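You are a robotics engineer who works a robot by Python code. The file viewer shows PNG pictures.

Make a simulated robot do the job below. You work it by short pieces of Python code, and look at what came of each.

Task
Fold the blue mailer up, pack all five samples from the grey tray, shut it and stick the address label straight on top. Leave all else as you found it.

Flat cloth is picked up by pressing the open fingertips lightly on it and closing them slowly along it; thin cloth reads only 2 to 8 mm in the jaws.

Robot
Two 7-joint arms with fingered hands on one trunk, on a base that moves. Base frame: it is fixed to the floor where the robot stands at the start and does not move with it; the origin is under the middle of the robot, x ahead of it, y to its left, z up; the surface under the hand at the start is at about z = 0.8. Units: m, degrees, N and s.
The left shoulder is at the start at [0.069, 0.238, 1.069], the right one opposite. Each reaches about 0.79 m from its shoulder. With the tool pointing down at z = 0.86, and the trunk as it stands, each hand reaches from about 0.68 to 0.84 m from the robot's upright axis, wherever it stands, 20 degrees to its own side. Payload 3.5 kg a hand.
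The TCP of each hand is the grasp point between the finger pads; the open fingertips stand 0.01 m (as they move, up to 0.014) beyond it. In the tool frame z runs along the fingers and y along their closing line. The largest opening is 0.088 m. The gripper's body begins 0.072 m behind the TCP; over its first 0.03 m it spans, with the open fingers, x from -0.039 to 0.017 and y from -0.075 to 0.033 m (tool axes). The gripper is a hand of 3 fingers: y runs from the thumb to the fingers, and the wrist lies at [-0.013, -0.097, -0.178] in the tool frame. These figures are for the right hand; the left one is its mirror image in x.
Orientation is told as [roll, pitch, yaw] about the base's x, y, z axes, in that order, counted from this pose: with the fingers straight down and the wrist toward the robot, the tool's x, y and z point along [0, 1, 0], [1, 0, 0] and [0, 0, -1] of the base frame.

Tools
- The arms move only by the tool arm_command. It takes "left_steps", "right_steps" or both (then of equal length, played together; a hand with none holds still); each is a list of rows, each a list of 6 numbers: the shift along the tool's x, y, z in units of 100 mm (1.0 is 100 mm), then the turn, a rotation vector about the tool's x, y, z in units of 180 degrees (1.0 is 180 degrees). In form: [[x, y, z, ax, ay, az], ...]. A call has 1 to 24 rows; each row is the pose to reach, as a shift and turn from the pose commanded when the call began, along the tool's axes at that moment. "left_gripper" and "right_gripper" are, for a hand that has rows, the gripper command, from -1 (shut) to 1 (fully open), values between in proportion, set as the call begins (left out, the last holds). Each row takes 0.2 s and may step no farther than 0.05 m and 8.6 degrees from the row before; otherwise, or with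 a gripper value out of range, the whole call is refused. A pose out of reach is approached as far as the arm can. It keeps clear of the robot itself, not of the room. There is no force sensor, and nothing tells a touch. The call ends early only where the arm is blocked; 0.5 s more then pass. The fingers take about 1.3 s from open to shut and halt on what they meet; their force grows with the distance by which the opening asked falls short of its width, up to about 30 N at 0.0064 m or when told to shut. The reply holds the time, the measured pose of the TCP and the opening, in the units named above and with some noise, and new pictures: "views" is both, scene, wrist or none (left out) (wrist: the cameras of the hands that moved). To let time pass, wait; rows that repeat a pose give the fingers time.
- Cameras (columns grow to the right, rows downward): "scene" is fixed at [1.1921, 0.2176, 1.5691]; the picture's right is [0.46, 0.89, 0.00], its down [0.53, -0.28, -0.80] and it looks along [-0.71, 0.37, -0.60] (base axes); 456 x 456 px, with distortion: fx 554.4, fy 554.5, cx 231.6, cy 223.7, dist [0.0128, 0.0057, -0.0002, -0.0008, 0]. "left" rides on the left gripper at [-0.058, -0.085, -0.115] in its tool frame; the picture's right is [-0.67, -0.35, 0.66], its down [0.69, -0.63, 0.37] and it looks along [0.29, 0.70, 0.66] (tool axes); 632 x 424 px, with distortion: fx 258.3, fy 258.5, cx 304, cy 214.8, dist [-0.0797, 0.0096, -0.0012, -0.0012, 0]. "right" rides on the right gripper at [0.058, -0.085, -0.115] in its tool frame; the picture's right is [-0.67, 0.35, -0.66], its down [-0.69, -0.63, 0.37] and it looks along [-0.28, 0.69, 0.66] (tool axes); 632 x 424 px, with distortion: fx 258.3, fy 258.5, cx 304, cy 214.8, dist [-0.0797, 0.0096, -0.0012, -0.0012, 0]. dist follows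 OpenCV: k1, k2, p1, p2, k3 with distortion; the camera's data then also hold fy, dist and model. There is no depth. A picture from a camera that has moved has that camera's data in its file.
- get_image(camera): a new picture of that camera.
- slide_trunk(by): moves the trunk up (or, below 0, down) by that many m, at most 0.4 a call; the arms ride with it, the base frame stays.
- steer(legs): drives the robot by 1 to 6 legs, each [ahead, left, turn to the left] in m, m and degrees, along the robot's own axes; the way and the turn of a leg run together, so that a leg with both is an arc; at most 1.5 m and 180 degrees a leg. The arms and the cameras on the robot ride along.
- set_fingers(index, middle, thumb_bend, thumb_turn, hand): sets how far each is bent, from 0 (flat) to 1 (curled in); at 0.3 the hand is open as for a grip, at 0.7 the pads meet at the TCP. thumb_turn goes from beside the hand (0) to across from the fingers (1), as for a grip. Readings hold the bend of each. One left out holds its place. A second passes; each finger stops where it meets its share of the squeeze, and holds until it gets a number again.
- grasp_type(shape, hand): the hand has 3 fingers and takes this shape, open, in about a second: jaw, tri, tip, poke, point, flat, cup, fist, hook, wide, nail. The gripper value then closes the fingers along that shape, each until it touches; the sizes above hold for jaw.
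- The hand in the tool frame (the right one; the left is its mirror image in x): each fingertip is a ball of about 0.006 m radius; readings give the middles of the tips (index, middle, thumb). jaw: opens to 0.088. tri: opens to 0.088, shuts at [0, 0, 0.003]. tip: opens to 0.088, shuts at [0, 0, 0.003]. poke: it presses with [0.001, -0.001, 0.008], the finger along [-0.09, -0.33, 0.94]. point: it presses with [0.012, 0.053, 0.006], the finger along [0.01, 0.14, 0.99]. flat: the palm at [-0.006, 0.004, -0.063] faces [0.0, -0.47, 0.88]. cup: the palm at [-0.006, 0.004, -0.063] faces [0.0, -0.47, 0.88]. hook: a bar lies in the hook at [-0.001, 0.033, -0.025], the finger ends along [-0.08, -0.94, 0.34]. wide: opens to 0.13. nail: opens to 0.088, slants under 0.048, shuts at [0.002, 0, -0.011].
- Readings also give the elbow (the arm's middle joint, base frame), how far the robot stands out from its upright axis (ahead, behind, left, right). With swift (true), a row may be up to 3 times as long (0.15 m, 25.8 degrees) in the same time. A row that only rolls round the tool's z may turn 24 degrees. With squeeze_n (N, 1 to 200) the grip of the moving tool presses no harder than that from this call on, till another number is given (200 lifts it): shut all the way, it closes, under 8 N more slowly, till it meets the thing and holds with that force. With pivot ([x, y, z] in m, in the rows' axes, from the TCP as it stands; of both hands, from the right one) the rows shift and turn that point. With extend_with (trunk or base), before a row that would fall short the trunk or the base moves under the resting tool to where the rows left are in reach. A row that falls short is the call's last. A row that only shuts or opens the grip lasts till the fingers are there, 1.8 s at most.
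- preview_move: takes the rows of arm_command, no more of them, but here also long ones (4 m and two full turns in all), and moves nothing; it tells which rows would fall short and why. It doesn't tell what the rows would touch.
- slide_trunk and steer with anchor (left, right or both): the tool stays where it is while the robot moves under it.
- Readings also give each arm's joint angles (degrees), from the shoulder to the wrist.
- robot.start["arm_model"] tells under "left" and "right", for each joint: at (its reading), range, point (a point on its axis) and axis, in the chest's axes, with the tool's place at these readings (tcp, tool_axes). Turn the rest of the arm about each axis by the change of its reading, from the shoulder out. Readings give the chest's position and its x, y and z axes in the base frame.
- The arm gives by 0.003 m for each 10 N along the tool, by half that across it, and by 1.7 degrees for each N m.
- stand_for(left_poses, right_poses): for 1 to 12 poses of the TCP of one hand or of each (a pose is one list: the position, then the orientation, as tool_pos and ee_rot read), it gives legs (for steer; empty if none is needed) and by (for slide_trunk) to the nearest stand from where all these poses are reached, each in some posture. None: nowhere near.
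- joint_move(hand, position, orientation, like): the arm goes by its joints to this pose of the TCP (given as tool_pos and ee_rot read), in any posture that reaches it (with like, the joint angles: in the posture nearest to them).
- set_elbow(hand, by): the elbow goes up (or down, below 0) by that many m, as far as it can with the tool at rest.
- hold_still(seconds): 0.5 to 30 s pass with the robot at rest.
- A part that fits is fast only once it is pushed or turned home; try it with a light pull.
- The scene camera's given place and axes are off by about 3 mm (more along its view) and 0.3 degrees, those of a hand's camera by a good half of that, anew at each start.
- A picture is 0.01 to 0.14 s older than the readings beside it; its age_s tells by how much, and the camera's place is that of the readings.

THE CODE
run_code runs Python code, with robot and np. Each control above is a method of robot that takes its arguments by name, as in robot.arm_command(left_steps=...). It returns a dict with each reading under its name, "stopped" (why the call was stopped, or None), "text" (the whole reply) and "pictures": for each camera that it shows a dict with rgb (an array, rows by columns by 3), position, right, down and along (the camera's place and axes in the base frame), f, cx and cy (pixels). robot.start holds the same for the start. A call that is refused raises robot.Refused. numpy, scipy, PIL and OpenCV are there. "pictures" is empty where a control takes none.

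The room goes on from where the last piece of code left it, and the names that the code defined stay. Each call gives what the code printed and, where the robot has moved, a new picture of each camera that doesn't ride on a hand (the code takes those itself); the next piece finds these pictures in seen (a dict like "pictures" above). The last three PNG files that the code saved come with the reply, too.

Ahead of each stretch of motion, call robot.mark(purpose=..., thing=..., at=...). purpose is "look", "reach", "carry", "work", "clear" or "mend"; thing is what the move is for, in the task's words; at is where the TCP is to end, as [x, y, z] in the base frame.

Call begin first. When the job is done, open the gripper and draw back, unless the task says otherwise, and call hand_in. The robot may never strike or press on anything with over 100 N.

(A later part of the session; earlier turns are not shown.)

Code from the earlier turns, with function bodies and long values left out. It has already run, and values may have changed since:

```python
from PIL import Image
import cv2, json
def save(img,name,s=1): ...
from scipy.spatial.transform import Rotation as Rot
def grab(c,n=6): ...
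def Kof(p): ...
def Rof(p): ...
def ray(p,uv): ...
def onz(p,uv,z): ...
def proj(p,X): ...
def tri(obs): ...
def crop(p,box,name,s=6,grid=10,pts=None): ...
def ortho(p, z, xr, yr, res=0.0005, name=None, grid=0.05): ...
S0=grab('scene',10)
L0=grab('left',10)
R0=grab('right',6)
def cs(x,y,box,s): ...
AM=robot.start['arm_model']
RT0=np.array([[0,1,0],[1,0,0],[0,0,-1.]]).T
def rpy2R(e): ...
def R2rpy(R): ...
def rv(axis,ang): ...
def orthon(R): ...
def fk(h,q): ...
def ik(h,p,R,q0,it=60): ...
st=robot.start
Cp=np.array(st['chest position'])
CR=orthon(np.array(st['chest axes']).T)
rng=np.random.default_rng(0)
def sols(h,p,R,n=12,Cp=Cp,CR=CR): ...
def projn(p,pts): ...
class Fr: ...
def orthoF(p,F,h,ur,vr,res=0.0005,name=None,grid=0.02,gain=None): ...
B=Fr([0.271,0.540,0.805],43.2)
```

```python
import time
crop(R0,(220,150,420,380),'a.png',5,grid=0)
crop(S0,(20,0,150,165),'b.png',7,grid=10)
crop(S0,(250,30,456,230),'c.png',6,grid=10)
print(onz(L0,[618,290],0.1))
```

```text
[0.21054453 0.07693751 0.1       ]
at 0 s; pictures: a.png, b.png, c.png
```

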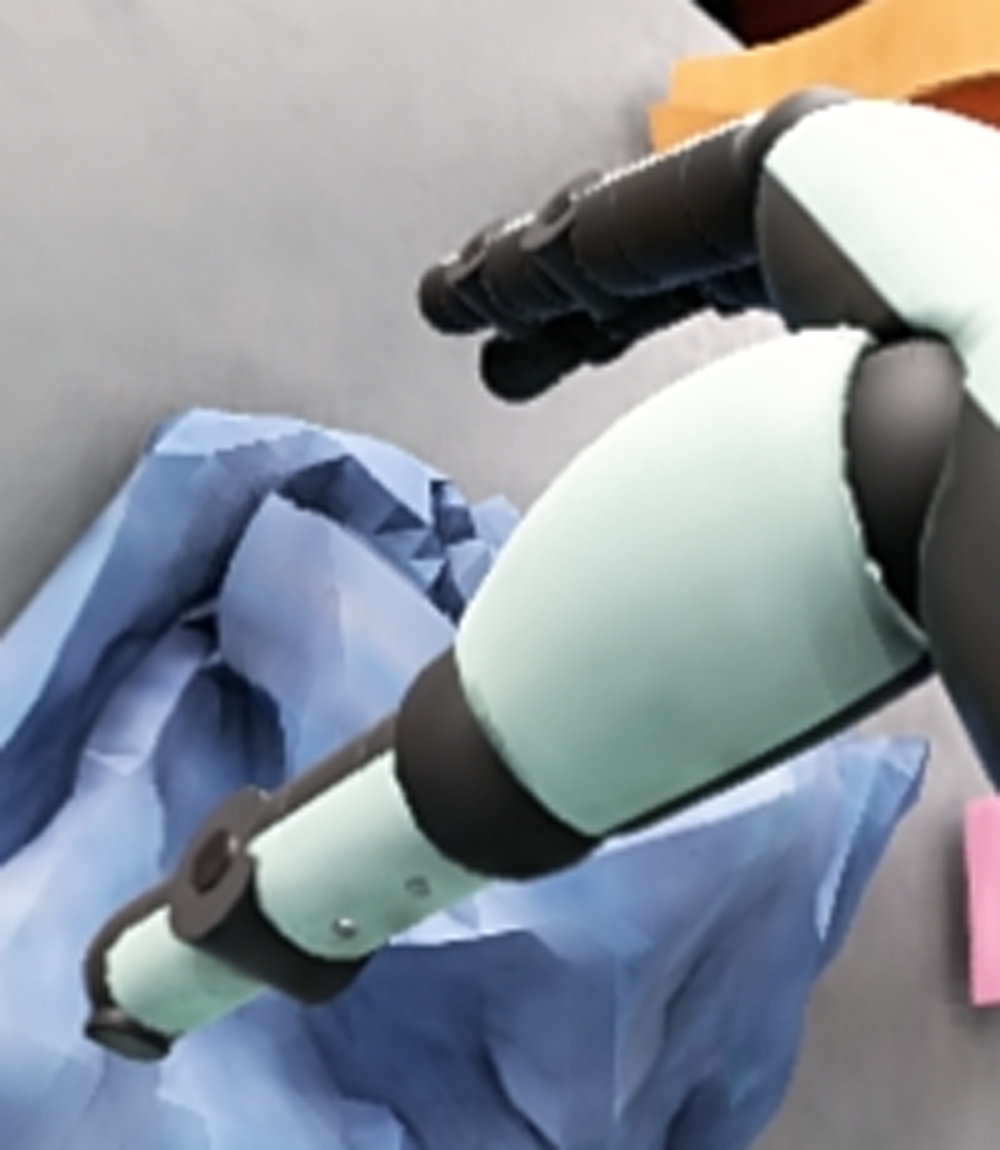

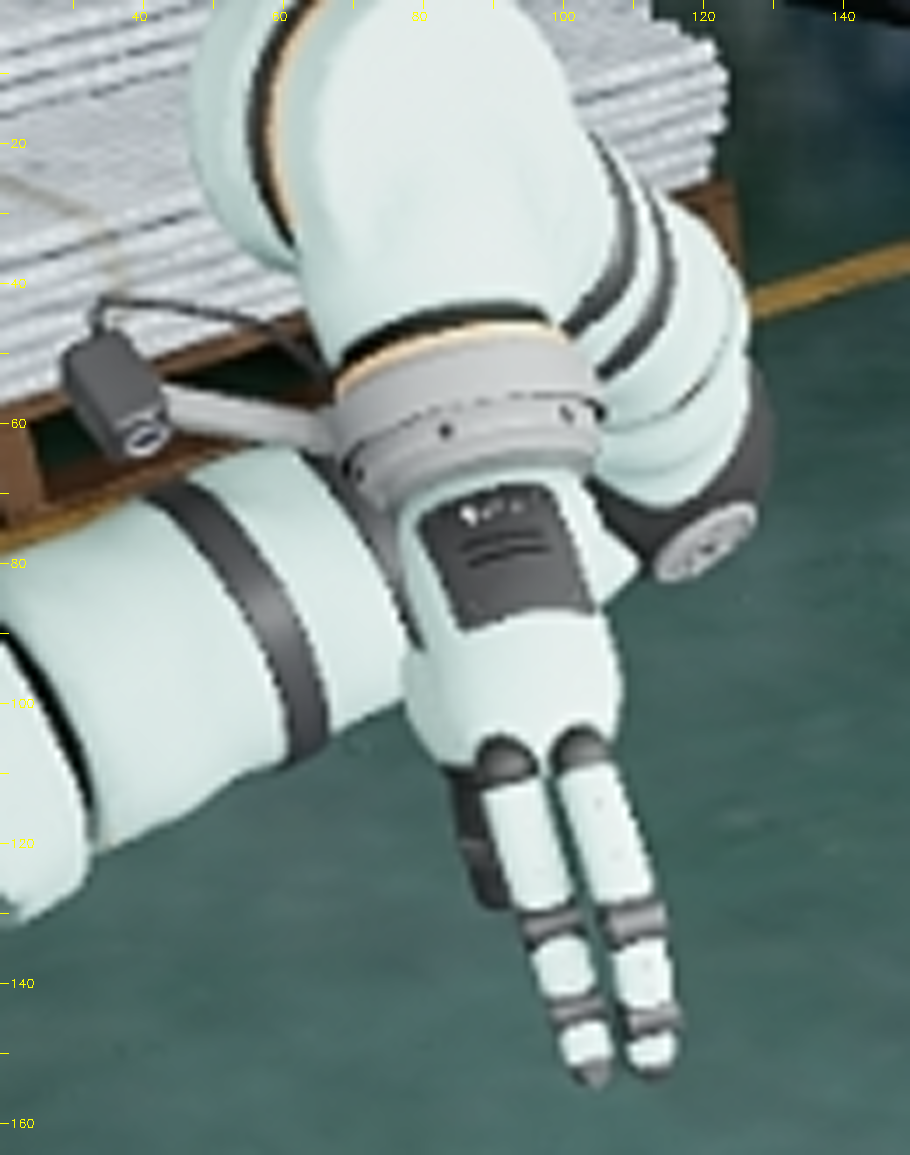

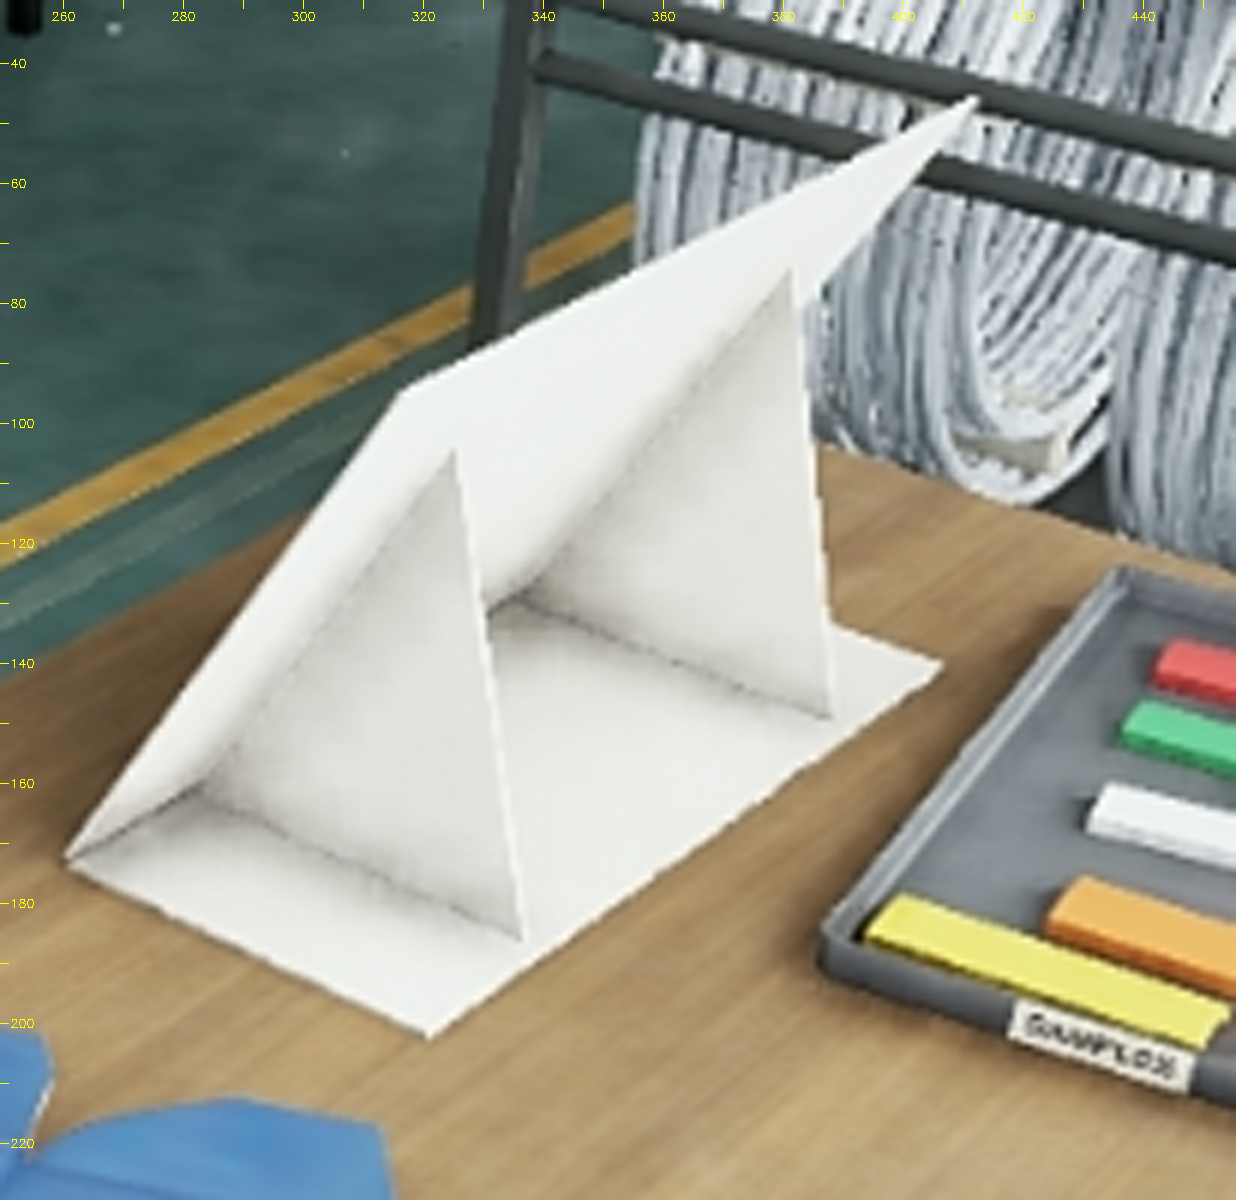

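```python
STATE={'r':robot.start}
def show(r,keys=('left','right')):
    STATE['r']=r
    print('t',r['time'],'stopped',r['stopped'],'base',r['robot x, y, heading'])
    for h in keys:
        print(' ',h,'B',(B.l(r[h+'_tool_pos'])*1000).round(1),'rpy',R2rpy(B.R.T@rpy2R(r[h+'_ee_rot'])).round(1),'w',r[h+'_grip_width'],'bend',r[h+'_bend'],'q',r[h+'_joint angles'],'elb',(B.l(r[h+'_elbow'])*1000).round())
def leg_to(x,y,hd):
    x0,y0,h0=STATE['r']['robot x, y, heading']
    d=rv([0,0,1],-h0)[:2,:2]@np.array([x-x0,y-y0]); th=np.radians(hd-h0)
    M=np.eye(2) if abs(th)<1e-4 else np.array([[np.sin(th),-(1-np.cos(th))],[1-np.cos(th),np.sin(th)]])/th
    a=np.linalg.solve(M,d); return [float(a[0]),float(a[1]),float(hd-h0)]
B=Fr(B.w([0,-0.0015,0]),43.2)
tgt=B.w([-0.60,0,0]); lg=leg_to(tgt[0],tgt[1],43.2); print(tgt,lg)
robot.mark(purpose='reach',thing='blue mailer',at=[0.138,0.486,1.046])
r=robot.steer(legs=[lg]); show(r); print(r['text'])
L1=grab('left');R1=grab('right')
save(L1['rgb'],'l.png',2);save(R1['rgb'],'r.png',2)
```

```text
[-0.16535436  0.12817828  0.805     ] [-0.10931894633691484, 0.18508956640104302, 43.300000000000004]
t 3.0 stopped None base [-0.1675, 0.1305, 43.4]
  left B [-302.3  412.4  289.1] rpy [-0.1  0.1  0.2] w 0.0876 bend [0.3, 0.3, 0.3, 0.97] q [-49.8, 80.7, 107.0, 129.1, 142.9, -107.8, 61.5] elb [-613.  529.  306.]
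  right B [-136.3   53.5  242.8] rpy [-0.1  0.1  0.3] w 0.0879 bend [0.3, 0.3, 0.3, 0.97] q [129.6, 38.0, -77.2, 106.2, 117.5, -110.0, 132.3] elb [-231. -249.  429.]
time: 3.0
left_tool_pos: [-0.2307, 0.6326, 1.0941]
left_ee_rot: [-0.1, 0.1, 43.4]
left_grip_width: 0.0876
left_shape: jaw
left_bend: [0.3, 0.3, 0.3, 0.97]
left_fingertips: [[-0.0054, 0.0494, 0.0015], [0.0092, 0.0502, 0.0022], [0.0001, -0.0502, 0.001]]
left_joint angles: [-49.8, 80.7, 107.0, 129.1, 142.9, -107.8, 61.5]
left_elbow: [-0.5366, 0.5048, 1.1112]
right_tool_pos: [0.1361, 0.4846, 1.0478]
right_ee_rot: [-0.1, 0.1, 43.5]
right_grip_width: 0.0879
right_shape: jaw
right_bend: [0.3, 0.3, 0.3, 0.97]
right_fingertips: [[0.0059, 0.049, 0.0026], [-0.009, 0.0496, 0.0028], [0.0004, -0.0499, 0.0011]]
right_joint angles: [129.6, 38.0, -77.2, 106.2, 117.5, -110.0, 132.3]
right_elbow: [0.2744, 0.1992, 1.2337]
trunk travel left (down, up): [-0.15, 0.305]
robot x, y, heading: [-0.1675, 0.1305, 43.4]
stands out: [0.529, 0.262, 0.601, 0.312]
chest position: [-0.1338, 0.1621, 1.0662]
chest axes: [[0.7047, 0.6661, -0.2444], [-0.6872, 0.7265, -0.0016], [0.1765, 0.1691, 0.9697]]
at 3 s; pictures: scene, l.png, r.png
```

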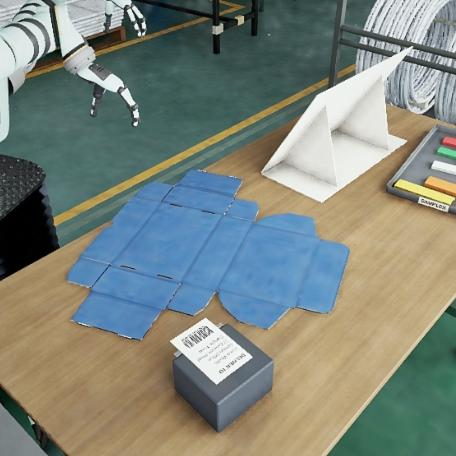

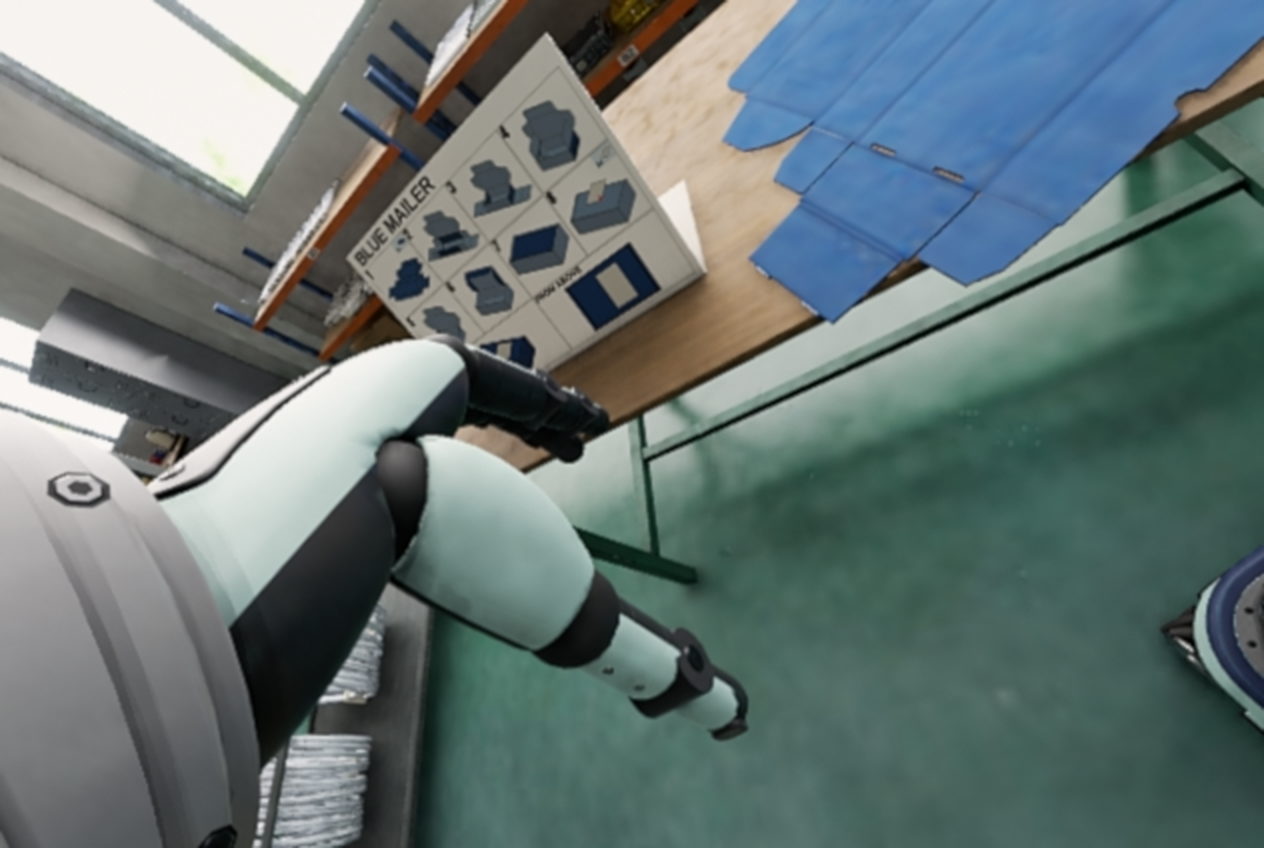

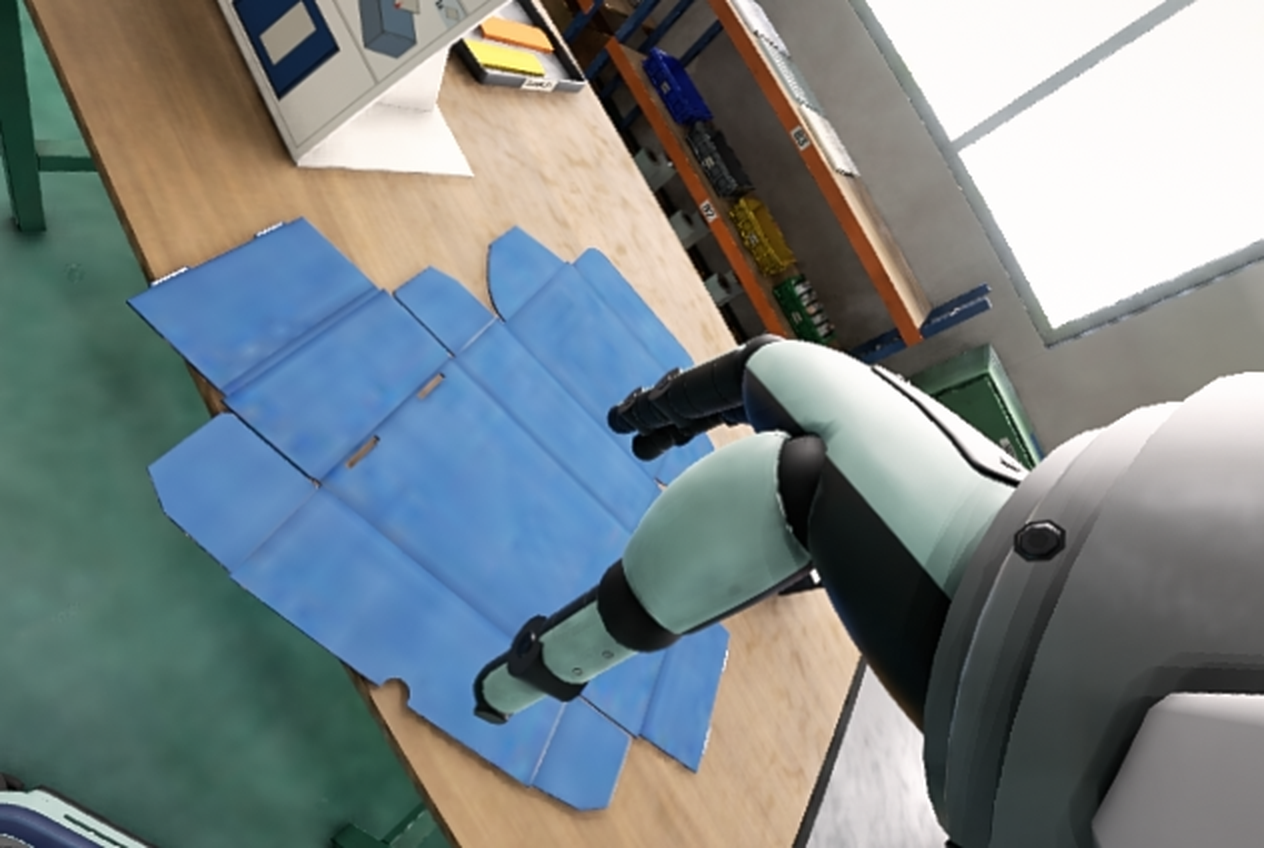

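```python
L1=grab('left',20)
c_br,e=tri([(S0,cs(65,858,(250,30),6)),(L1,[706/2-.25,272/2-.25]),(R1,[297/2-.25,164/2-.25])]);print(c_br,e)
c_tr,e=tri([(S0,cs(400,392,(250,30),6)),(L1,[548/2-.25,33/2-.25])]);print(c_tr,e)
c_tl,e=tri([(S0,cs(980,95,(250,30),6)),(L1,[346/2-.25,258/2-.25])]);print(c_tl,e)
print(B.l(c_br),B.l(c_tr),B.l(c_tl))
def planeview(p,o,ex,ey,W,H,name):
    a,b=np.meshgrid(np.linspace(-.03,1.03,W),np.linspace(-.03,1.03,H))
    u,v=projn(p,o+a.reshape(-1,1)*ex+b.reshape(-1,1)*ey)
    im=cv2.remap(p['rgb'],u.reshape(H,W).astype(np.float32),v.reshape(H,W).astype(np.float32),cv2.INTER_LANCZOS4)
    im=np.clip(im.astype(float)*1.35,0,255).astype(np.uint8)
    Image.fromarray(im).save(name)
planeview(L1,c_tl,c_tr-c_tl,c_br-c_tr,1300,950,'a.png')
orthoF(R1,B,0,(-0.2,0.42),(-0.32,0.32),0.0005,'b.png')
orthoF(L1,B,0,(-0.2,0.42),(-0.32,0.32),0.0005,'c.png')
```

```text
[0.13185403 0.84761178 0.806265  ] [array([-1.3,  1.9]), array([-0.9, -0.5]), array([-0.4, -2.5])]
[0.27309782 0.89902169 1.06701981] [array([-0.8,  1.8]), array([-1.9, -0.7])]
[0.13148703 1.30044414 1.06801956] [array([-0.3,  1.2]), array([-1.1, -0.3])]
[0.10914171 0.32099131 0.001265  ] [0.2472965  0.26177949 0.26201981] [0.41885926 0.65134312 0.26301956]
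at 3 s; pictures: a.png, b.png, c.png
```

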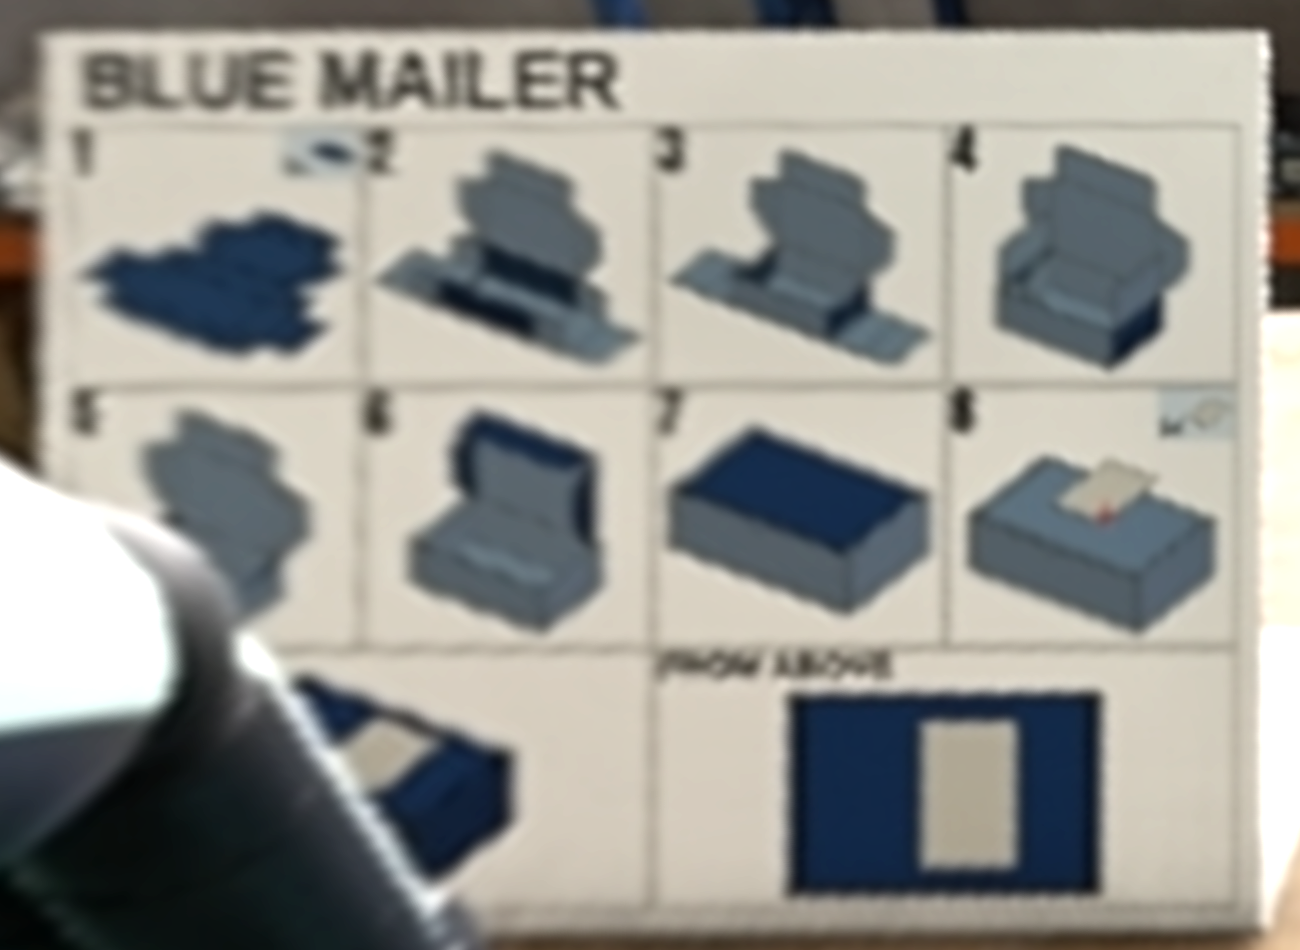

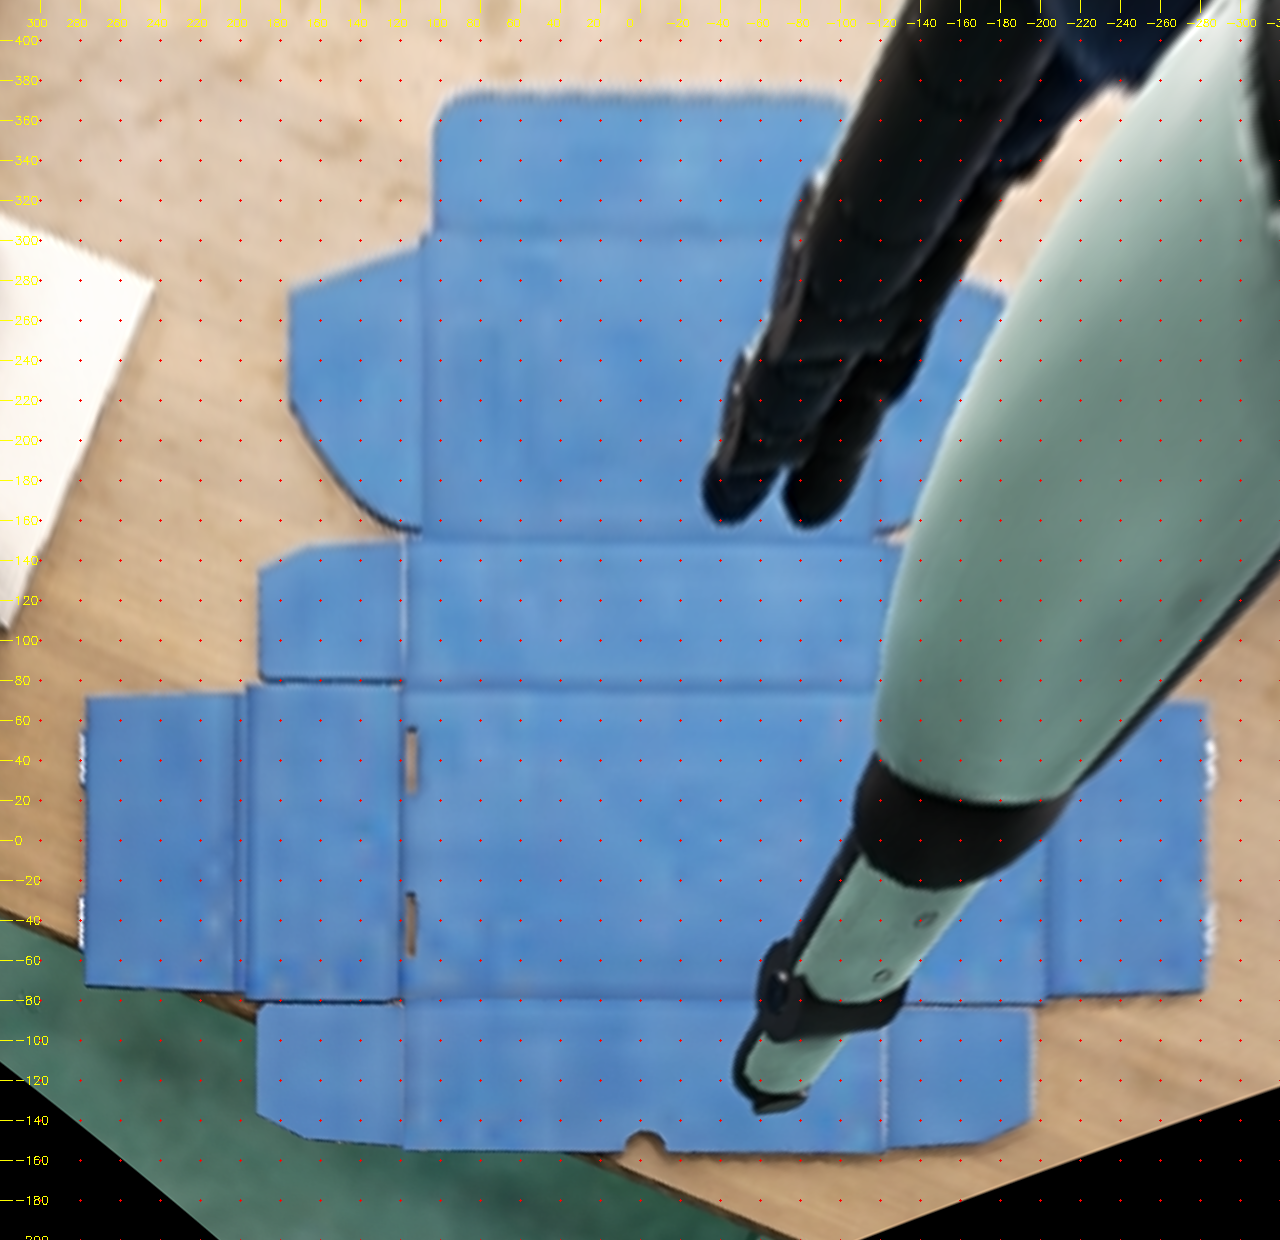

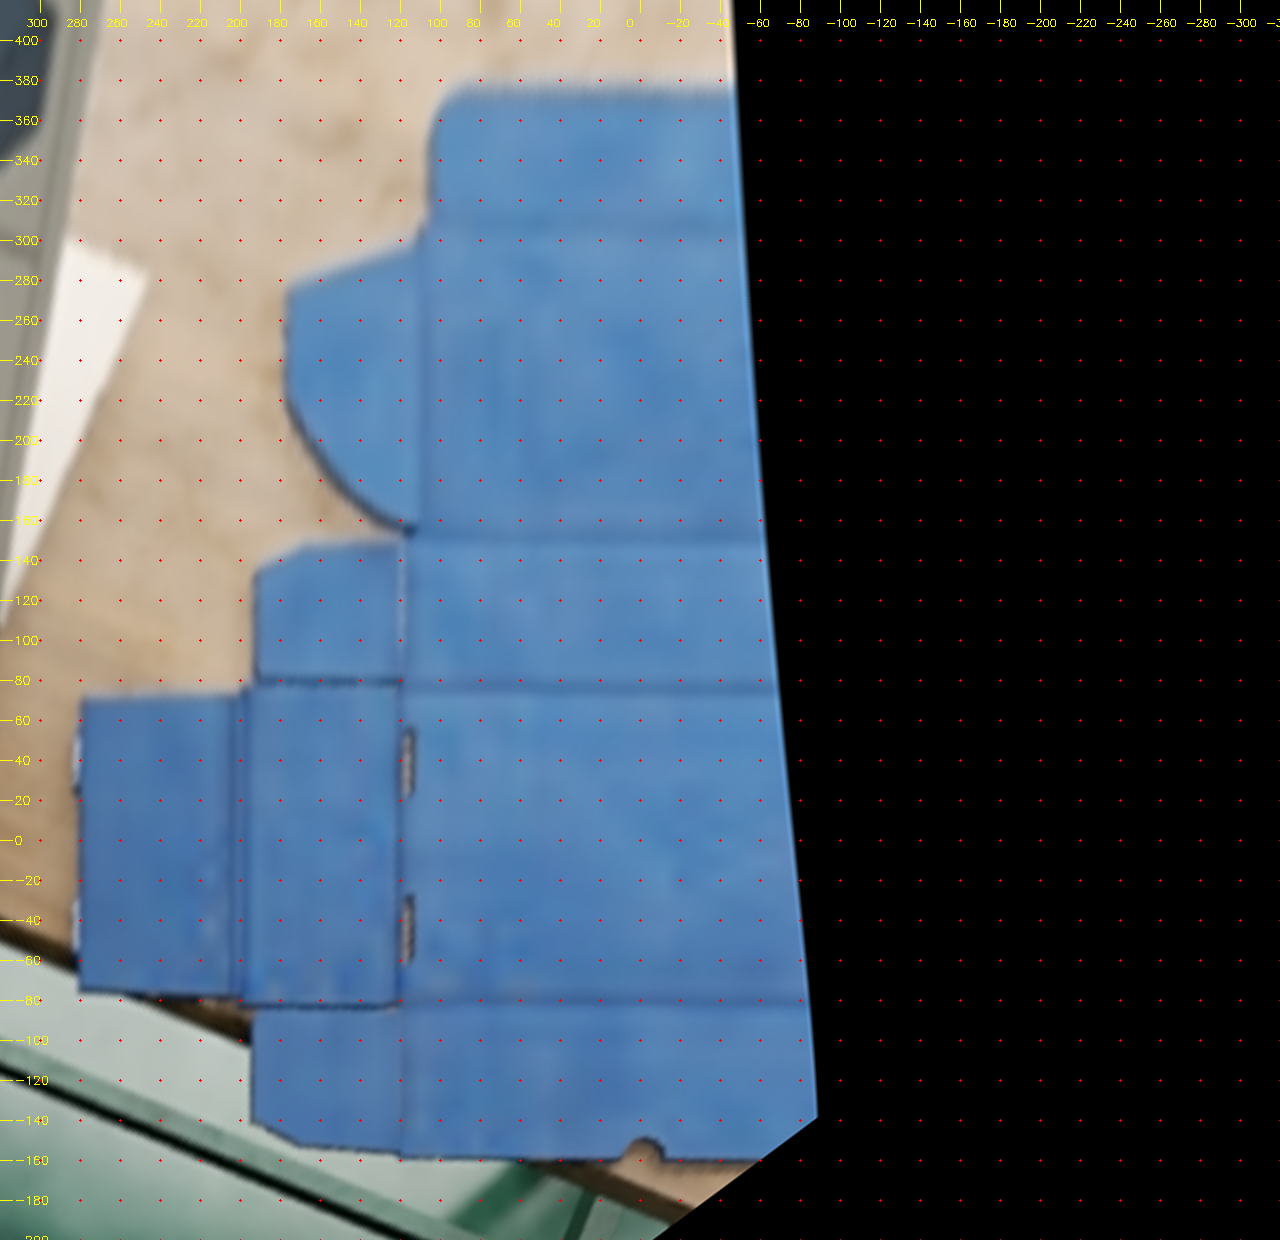

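```python
def grab(c,n=6):
    ps=[robot.get_image(camera=c)['pictures'][c] for i in range(n)]
    p=dict(ps[-1]); p['rgb']=np.mean([q['rgb'].astype(np.float32) for q in ps],0).round().astype(np.uint8)
    for k in ['position','right','down','along']: p[k]=np.mean([q[k] for q in ps],0)
    p['sd']=(np.std([q['position'] for q in ps],0),np.std([q['along'] for q in ps],0)); p['cam']=c
    return p
t=grab('right',10);print(t['sd'],t['position']-R1['position'],t['along']-R1['along'])
t=grab('left',10);print(t['sd'],t['position']-L1['position'],t['along']-L1['along'])
Bold=Fr([0.271,0.540,0.805],43.2)
def o2px(p,F,x,y): return proj(p,F.w([0.42-y*0.0005,0.32-x*0.0005,0]))[0]
obs={ # name: {view:(x,y) in the top views}
'slotRF':{'S0':(876,924),'L0':(884,926)},
'slotRB':{'S0':(877,755),'L0':(885,758)},
'slotLF':{'S0':(396,921),'R1':(411,924),'L1':(407,928)},
'slotLB':{'S0':(397,752),'R1':(411,761),'L1':(408,761)},
'notch':{'S0':(636,1133),'R1':(645,1131),'L1':(644,1137)},
'inRF':{'S0':(1212,988),'L0':(1213,992),'R1':(1204,992)},
'inRB':{'S0':(1213,694),'L0':(1216,702),'R1':(1207,705)},
'inLF':{'S0':(64,983),'R1':(86,986),'L1':(80,991)},
'inLB':{'S0':(68,692),'R1':(86,697),'L1':(81,702)},
'earRFh':{'S0':(881,1150),'L0':(888,1157),'R1':(885,1153)},
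'earLFh':{'R1':(404,1149),'L1':(401,1157)},
'earLFc':{'R1':(257,1113),'L1':(252,1122)},
'earRFc':{'S0':(1032,1116),'L0':(1038,1123),'R1':(1031,1120)},
'earLBc':{'S0':(243,560),'R1':(259,573),'L1':(254,573)},
'earRBc':{'S0':(1039,564),'L0':(1043,568)},
'dustL':{'S0':(273,276),'L0':(284,280),'R1':(289,295),'L1':(286,289)},
'dustR':{'S0':(1012,277),'L0':(1014,283)},
'rimLF':{'R1':(247,1000),'L1':(241,1004)},
'backL':{'S0':(412,525),'L0':(419,527),'R1':(421,536),'L1':(419,537)},
}
V={'S0':(S0,Bold,'scene'),'L0':(L0,Bold,'left'),'R1':(R1,B,'right'),'L1':(L1,B,'left')}
OBS=[(k,V[v][0],V[v][2],o2px(V[v][0],V[v][1],*xy),v) for k,d in obs.items() for v,xy in d.items()]
def corr(p,c):
    q=dict(p);R=Rof(p);dR=Rot.from_rotvec(c[3:]).as_matrix()
    q['position']=np.array(p['position'])+c[:3]@R; R2=dR@R
    q['right'],q['down'],q['along']=R2; return q
from scipy.optimize import least_squares
names=list(obs);cams=['scene','left','right']
X0=np.array([tri([(o[1],o[3]) for o in OBS if o[0]==k])[0] for k in names])
def res(x):
    C=x[:18].reshape(3,6);z=x[18];X=x[19:].reshape(-1,3)
    e=[(proj(corr(o[1],C[cams.index(o[2])]),X[names.index(o[0])])[0]-o[3])/0.5 for o in OBS]
    sg=np.array([[.003,.003,.005,.005,.005,.005],[.0017,.0017,.002,.003,.003,.003],[.0017,.0017,.002,.003,.003,.003]])
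    return np.r_[np.ravel(e),(C/sg).ravel(),(X[:,2]-z)/0.002]
s=least_squares(res,np.r_[np.zeros(18),0.803,X0.ravel()],x_scale=0.001)
print(s.cost,len(s.fun));C=s.x[:18].reshape(3,6);print((C*1000).round(1),s.x[18])
cov=np.linalg.inv(s.jac.T@s.jac);print('sd z',np.sqrt(cov[18,18]))
for k,X in zip(names,s.x[19:].reshape(-1,3)): print(k,(B.l(X)*1000).round(1))
```

```text
(array([0.00000000e+00, 0.00000000e+00, 2.22044605e-16]), array([0.00000000e+00, 5.55111512e-17, 1.11022302e-16])) [0.00000000e+00 0.00000000e+00 2.22044605e-16] [ 0.00000000e+00  5.55111512e-17 -1.11022302e-16]
(array([5.55111512e-17, 0.00000000e+00, 2.22044605e-16]), array([5.55111512e-17, 1.11022302e-16, 0.00000000e+00])) [5.55111512e-17 0.00000000e+00 2.22044605e-16] [ 5.55111512e-17 -1.11022302e-16  0.00000000e+00]
10.855006259974957 141
[[ 0.1  0.1  0.9  4.3  2.7  0.3]
 [ 0.4 -0.5  2.9 -1.5 -0.6  2.3]
 [ 0.5 -0.  -2.5 -1.  -1.7 -0.2]] 0.8026934994124468
sd z 0.0016636643357358111
slotRF [ -41.9 -122.9   -1.6]
slotRB [  42.1 -123.3   -1.6]
slotLF [-40.5 115.   -2. ]
slotLB [ 42.8 114.9  -2.2]
notch [-145.5   -3.5   -1.8]
inRF [ -74.5 -288.3   -3. ]
inRB [  71.4 -289.3   -2.8]
inLF [-72.  279.3  -2.2]
inLB [ 73.5 278.8  -1.9]
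earRFh [-156.7 -124.9   -2.3]
earLFh [-154.7  118.1   -2.4]
earLFc [-136.4  192.7   -2.9]
earRFc [-139.7 -199.9   -2.8]
earLBc [138.3 191.9  -2.6]
earRBc [ 137.2 -202.6   -2.1]
dustL [279.9 176.5  -2.1]
dustR [ 280.2 -188.2   -2.7]
rimLF [-78.6 198.1  -2.7]
backL [156.6 109.2  -2.2]
at 3 s; pictures: none, as the robot has not moved
```

```python
CORR=dict(zip(cams,C))
def cam(c):
    p=dict(robot.get_image(camera=c)['pictures'][c]); p['cam']=c; p['raw']=dict(p)
    return corr(p,CORR[c])
B=Fr(B.w([0,-0.0043,-0.005]),43.0); print(B.o)
S1=cam('scene')
def toolview(p,pos,R,name,x=0.0,yr=(-0.2,0.12),zr=(-0.28,0.03),res=0.0003):
    ys=np.arange(yr[0],yr[1],res);zs=np.arange(zr[0],zr[1],res)
    Z,Y=np.meshgrid(zs,ys,indexing='ij')
    u,v=projn(p,np.array(pos)+np.c_[np.full(Z.size,x),Y.ravel(),Z.ravel()]@R.T)
    im=cv2.remap(p['rgb'],u.reshape(Z.shape).astype(np.float32),v.reshape(Z.shape).astype(np.float32),cv2.INTER_CUBIC)
    for y in np.arange(yr[0],yr[1],0.02):
        cv2.putText(im,'%d'%round(y*1000),(int((y-yr[0])/res)-10,15),0,.4,(255,255,0),1)
        for z in np.arange(zr[0],zr[1],0.02):
            cv2.drawMarker(im,(int((y-yr[0])/res),int((z-zr[0])/res)),(255,0,0),0,5,1)
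            cv2.putText(im,'%d'%round(z*1000),(0,int((z-zr[0])/res)+4),0,.4,(255,255,0),1)
    Image.fromarray(im).save(name)
r=STATE['r']
toolview(S1,r['right_tool_pos'],rpy2R(r['right_ee_rot']),'a.png')
crop(S1,(0,0,170,150),'b.png',7)
```

```text
[0.27497037 0.53577198 0.8       ]
at 3 s; pictures: a.png, b.png
```

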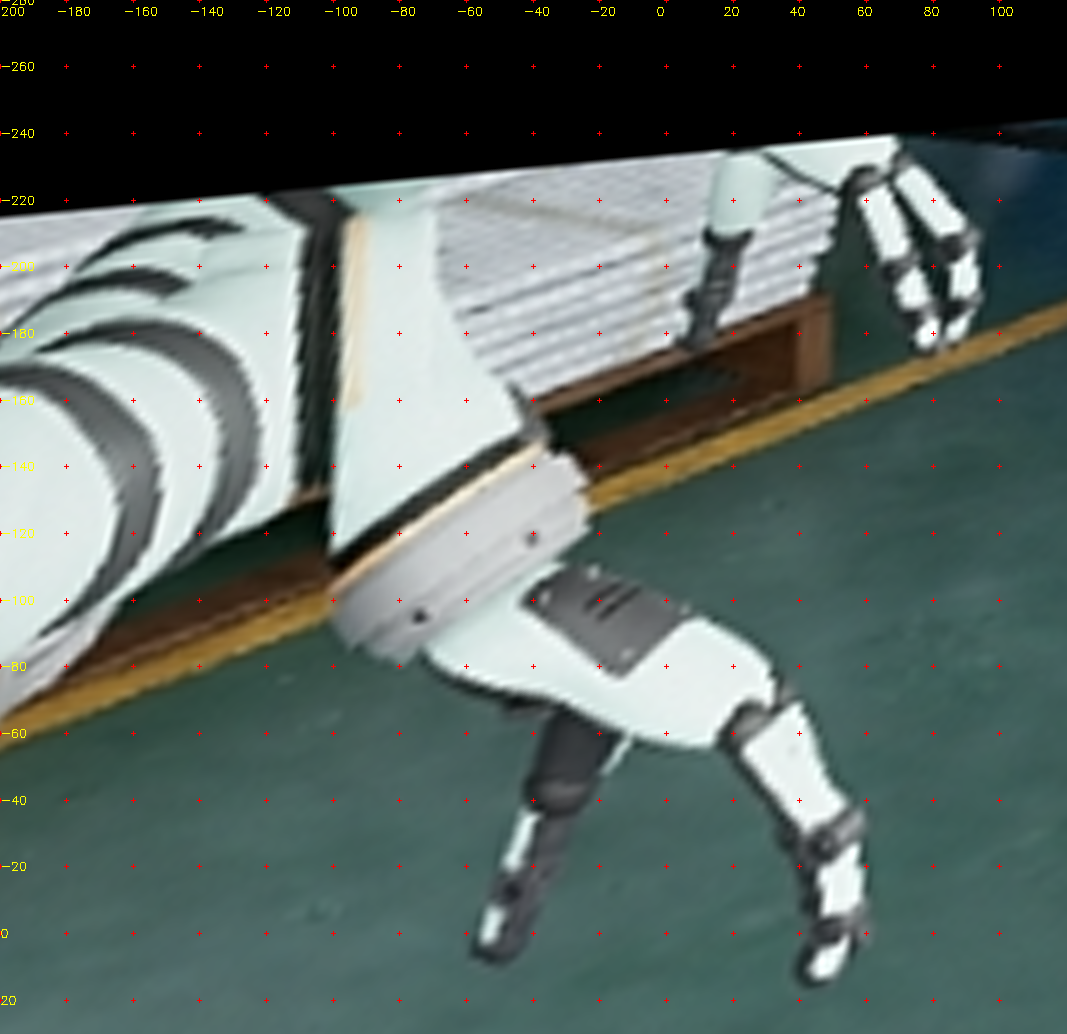

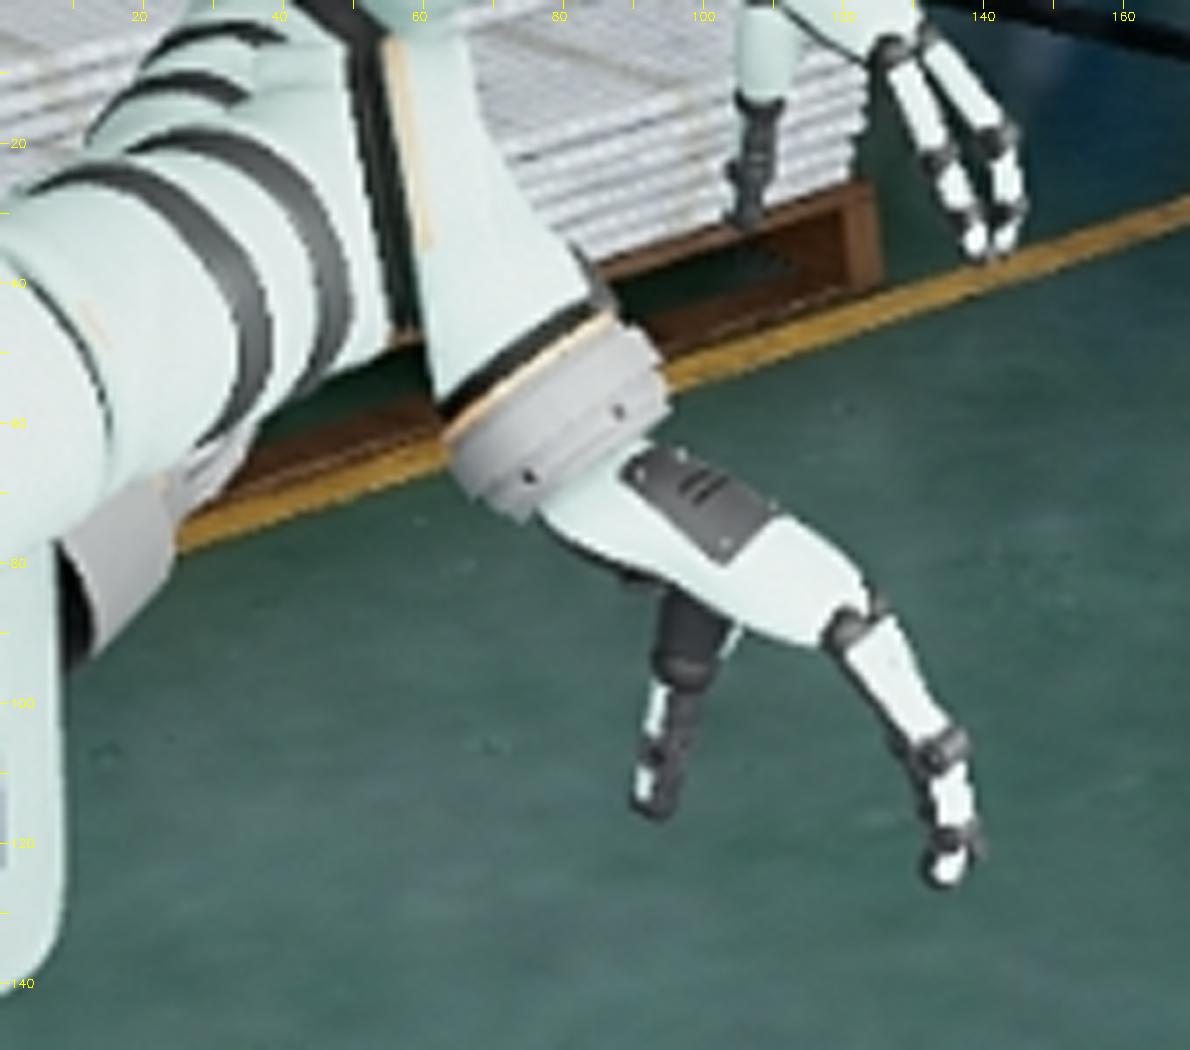

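```python
from scipy.spatial.transform import Slerp
HS=('left','right')
CMD={}
def sync(h=None):
    r=STATE['r']
    for k in ([h] if h else HS): CMD[k]=(np.array(r[k+'_tool_pos'],float),rpy2R(r[k+'_ee_rot']))
sync()
def ori(yaw=0,fwd=0,side=0,F=None):
    # yaw about up; fwd: fingers swing toward tool +y; side: fingers swing toward tool +x
    F=F or B
    return F.R@rv([0,0,1],yaw)@rv([0,1,0],-fwd)@rv([1,0,0],side)@RT0
def pose(p,yaw=0,fwd=0,side=0,tip=(0,0,0),F=None):
    F=F or B; R=ori(yaw,fwd,side,F)
    return (F.w(np.array(p,float)/1000)-R@np.array(tip,float),R)
def ang(Ra,Rb): return np.degrees(np.linalg.norm(Rot.from_matrix(Ra.T@Rb).as_rotvec()))
def resample(start,wps,step=0.035,astep=7.5,n=None,smooth=0):
    P=[start]+list(wps)
    d=np.array([max(np.linalg.norm(b[0]-a[0])/step,ang(a[1],b[1])/astep,1e-6) for a,b in zip(P[:-1],P[1:])])
    s=np.r_[0,np.cumsum(d)]; n=n or max(1,int(np.ceil(s[-1]-1e-6)))
    ts=np.minimum(np.linspace(0,s[-1],n+1),s[-1])
    pos=np.array([np.interp(ts,s,[p[0][i] for p in P]) for i in range(3)]).T
    Rs=Slerp(s,Rot.from_matrix([p[1] for p in P]))(ts).as_matrix()
    for _ in range(smooth): pos[1:-1]=0.25*pos[:-2]+0.5*pos[1:-1]+0.25*pos[2:]
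    return [(pos[i],Rs[i]) for i in range(1,n+1)]
def rows(h,path):
    p0,R0=CMD[h]
    return [[float(x) for x in np.r_[R0.T@(p-p0)*10,Rot.from_matrix(R0.T@R).as_rotvec()/np.pi]] for p,R in path]
def pad(a,n): return a+[a[-1]]*(n-len(a))
def play(L=None,R=None,lg=None,rg=None,quiet=False,**kw):
    n=max(len(L or []),len(R or [])); D={h:pad(list(p),n) for h,p in (('left',L),('right',R)) if p}
    k=int(np.ceil(n/24)); cuts=np.linspace(0,n,k+1).round().astype(int)
    for a,b in zip(cuts[:-1],cuts[1:]):
        args={h+'_steps':rows(h,p[a:b]) for h,p in D.items()}
        if a==0:
            if lg is not None: args['left_gripper']=float(lg)
            if rg is not None: args['right_gripper']=float(rg)
        r=robot.arm_command(**args,**kw); STATE['r']=r
        if r['stopped']:
            print('STOPPED',r['text'][:600]); 
            for h in D: sync(h)
            break
        for h,p in D.items(): CMD[h]=p[b-1]
    if not quiet: rep(r)
    return r
def tips(h,r=None,F=None):
    r=r or STATE['r']; F=F or B
    return F.l(np.array(r[h+'_tool_pos'])+np.array(r[h+'_fingertips'])@rpy2R(r[h+'_ee_rot']).T)*1000
def rep(r):
    STATE['r']=r
    print('t',r['time'],'stopped',r['stopped'],'base',r['robot x, y, heading'],'chest',r['chest position'])
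    for h in HS:
        p=np.array(r[h+'_tool_pos']);R=rpy2R(r[h+'_ee_rot'])
        print(' ',h,'tcp',(B.l(p)*1000).round(1),'err',(B.R.T@(p-CMD[h][0])*1000).round(1),round(ang(R,CMD[h][1]),1),'w',r[h+'_grip_width'],'bend',r[h+'_bend'],'q',np.round(r[h+'_joint angles']).astype(int).tolist(),'elb',(B.l(r[h+'_elbow'])*1000).round())
        print('      tips',tips(h,r).round(1).tolist())
def prev(L=None,R=None):
    n=max(len(L or []),len(R or [])); D={h:pad(list(p),n) for h,p in (('left',L),('right',R)) if p}
    idx=np.unique(np.linspace(0,n-1,min(n,24)).round().astype(int))
    print(robot.preview_move(**{h+'_steps':rows(h,[p[i] for i in idx]) for h,p in D.items()})['text'])
TH=(0,-0.005,0.002)
pr=resample(CMD['right'],[pose([0,-70,60],45),pose([0,-70,20],45)])
prev(R=pr)
for yaw,fwd in [(-35,35),(-50,40),(-20,30),(-60,30)]:
    pl=resample(CMD['left'],[pose([-190,110,20],yaw,fwd,tip=TH),pose([-150,90,-15],yaw,fwd,tip=TH),pose([-120,90,40],yaw,fwd,tip=TH),pose([-60,90,55],yaw,fwd,tip=TH)])
    print(yaw,fwd,len(pl));prev(L=pl)
```

```text
every row is in reach
right fingertips at the last pose, as now bent (base frame): [[0.32, 0.533, 0.819], [0.334, 0.533, 0.818], [0.322, 0.434, 0.82]]
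-35 35 18
left hand would fall short: row 3, 4, 5, 6, 7, 8, 9, 10, 11, 12, 13, 14, 15, 16, 17, 18 (row 3: joint 4 at its end (1 is at the shoulder); short by 0.011 m and 1.0 degrees; another posture of the arm reaches the last pose; with extend_with the robot looks for a place from which the rows are in reach)
left fingertips at the last pose, as now bent (base frame): [[0.214, 0.56, 0.888], [0.214, 0.574, 0.888], [0.133, 0.554, 0.832]]
-50 40 18
left hand would fall short: row 4, 5, 6, 7, 8, 9, 10, 11, 12, 13, 14, 15, 16, 17, 18 (row 4: joint 4 at its end (1 is at the shoulder); short by 0.035 m and 5.0 degrees; another posture of the arm reaches the last pose; with extend_with the robot looks for a place from which the rows are in reach)
left fingertips at the last pose, as now bent (base frame): [[0.21, 0.549, 0.892], [0.213, 0.562, 0.892], [0.135, 0.563, 0.829]]
-20 30 18
left hand would fall short: row 3, 4, 5, 6, 7, 8, 9, 10, 11, 12, 13, 14, 15, 16, 17, 18 (row 3: joint 4 at its end (1 is at the shoulder); short by 0.015 m and 1.0 degrees; another posture of the arm reaches the last pose; with extend_with the robot looks for a place from which the rows are in reach)
left fingertips at the last pose, as now bent (base frame): [[0.215, 0.572, 0.884], [0.21, 0.586, 0.884], [0.133, 0.543, 0.836]]
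-60 30 18
left hand would fall short: row 4, 5, 6, 7, 8, 9, 10, 11, 12, 13, 14, 15, 16, 17, 18 (row 4: joint 4 at its end (1 is at the shoulder); short by 0.019 m and 3.0 degrees; another posture of the arm reaches the last pose; with extend_with the robot looks for a place from which the rows are in reach)
left fingertips at the last pose, as now bent (base frame): [[0.213, 0.54, 0.884], [0.218, 0.553, 0.884], [0.132, 0.57, 0.836]]
at 3 s; pictures: scene
```

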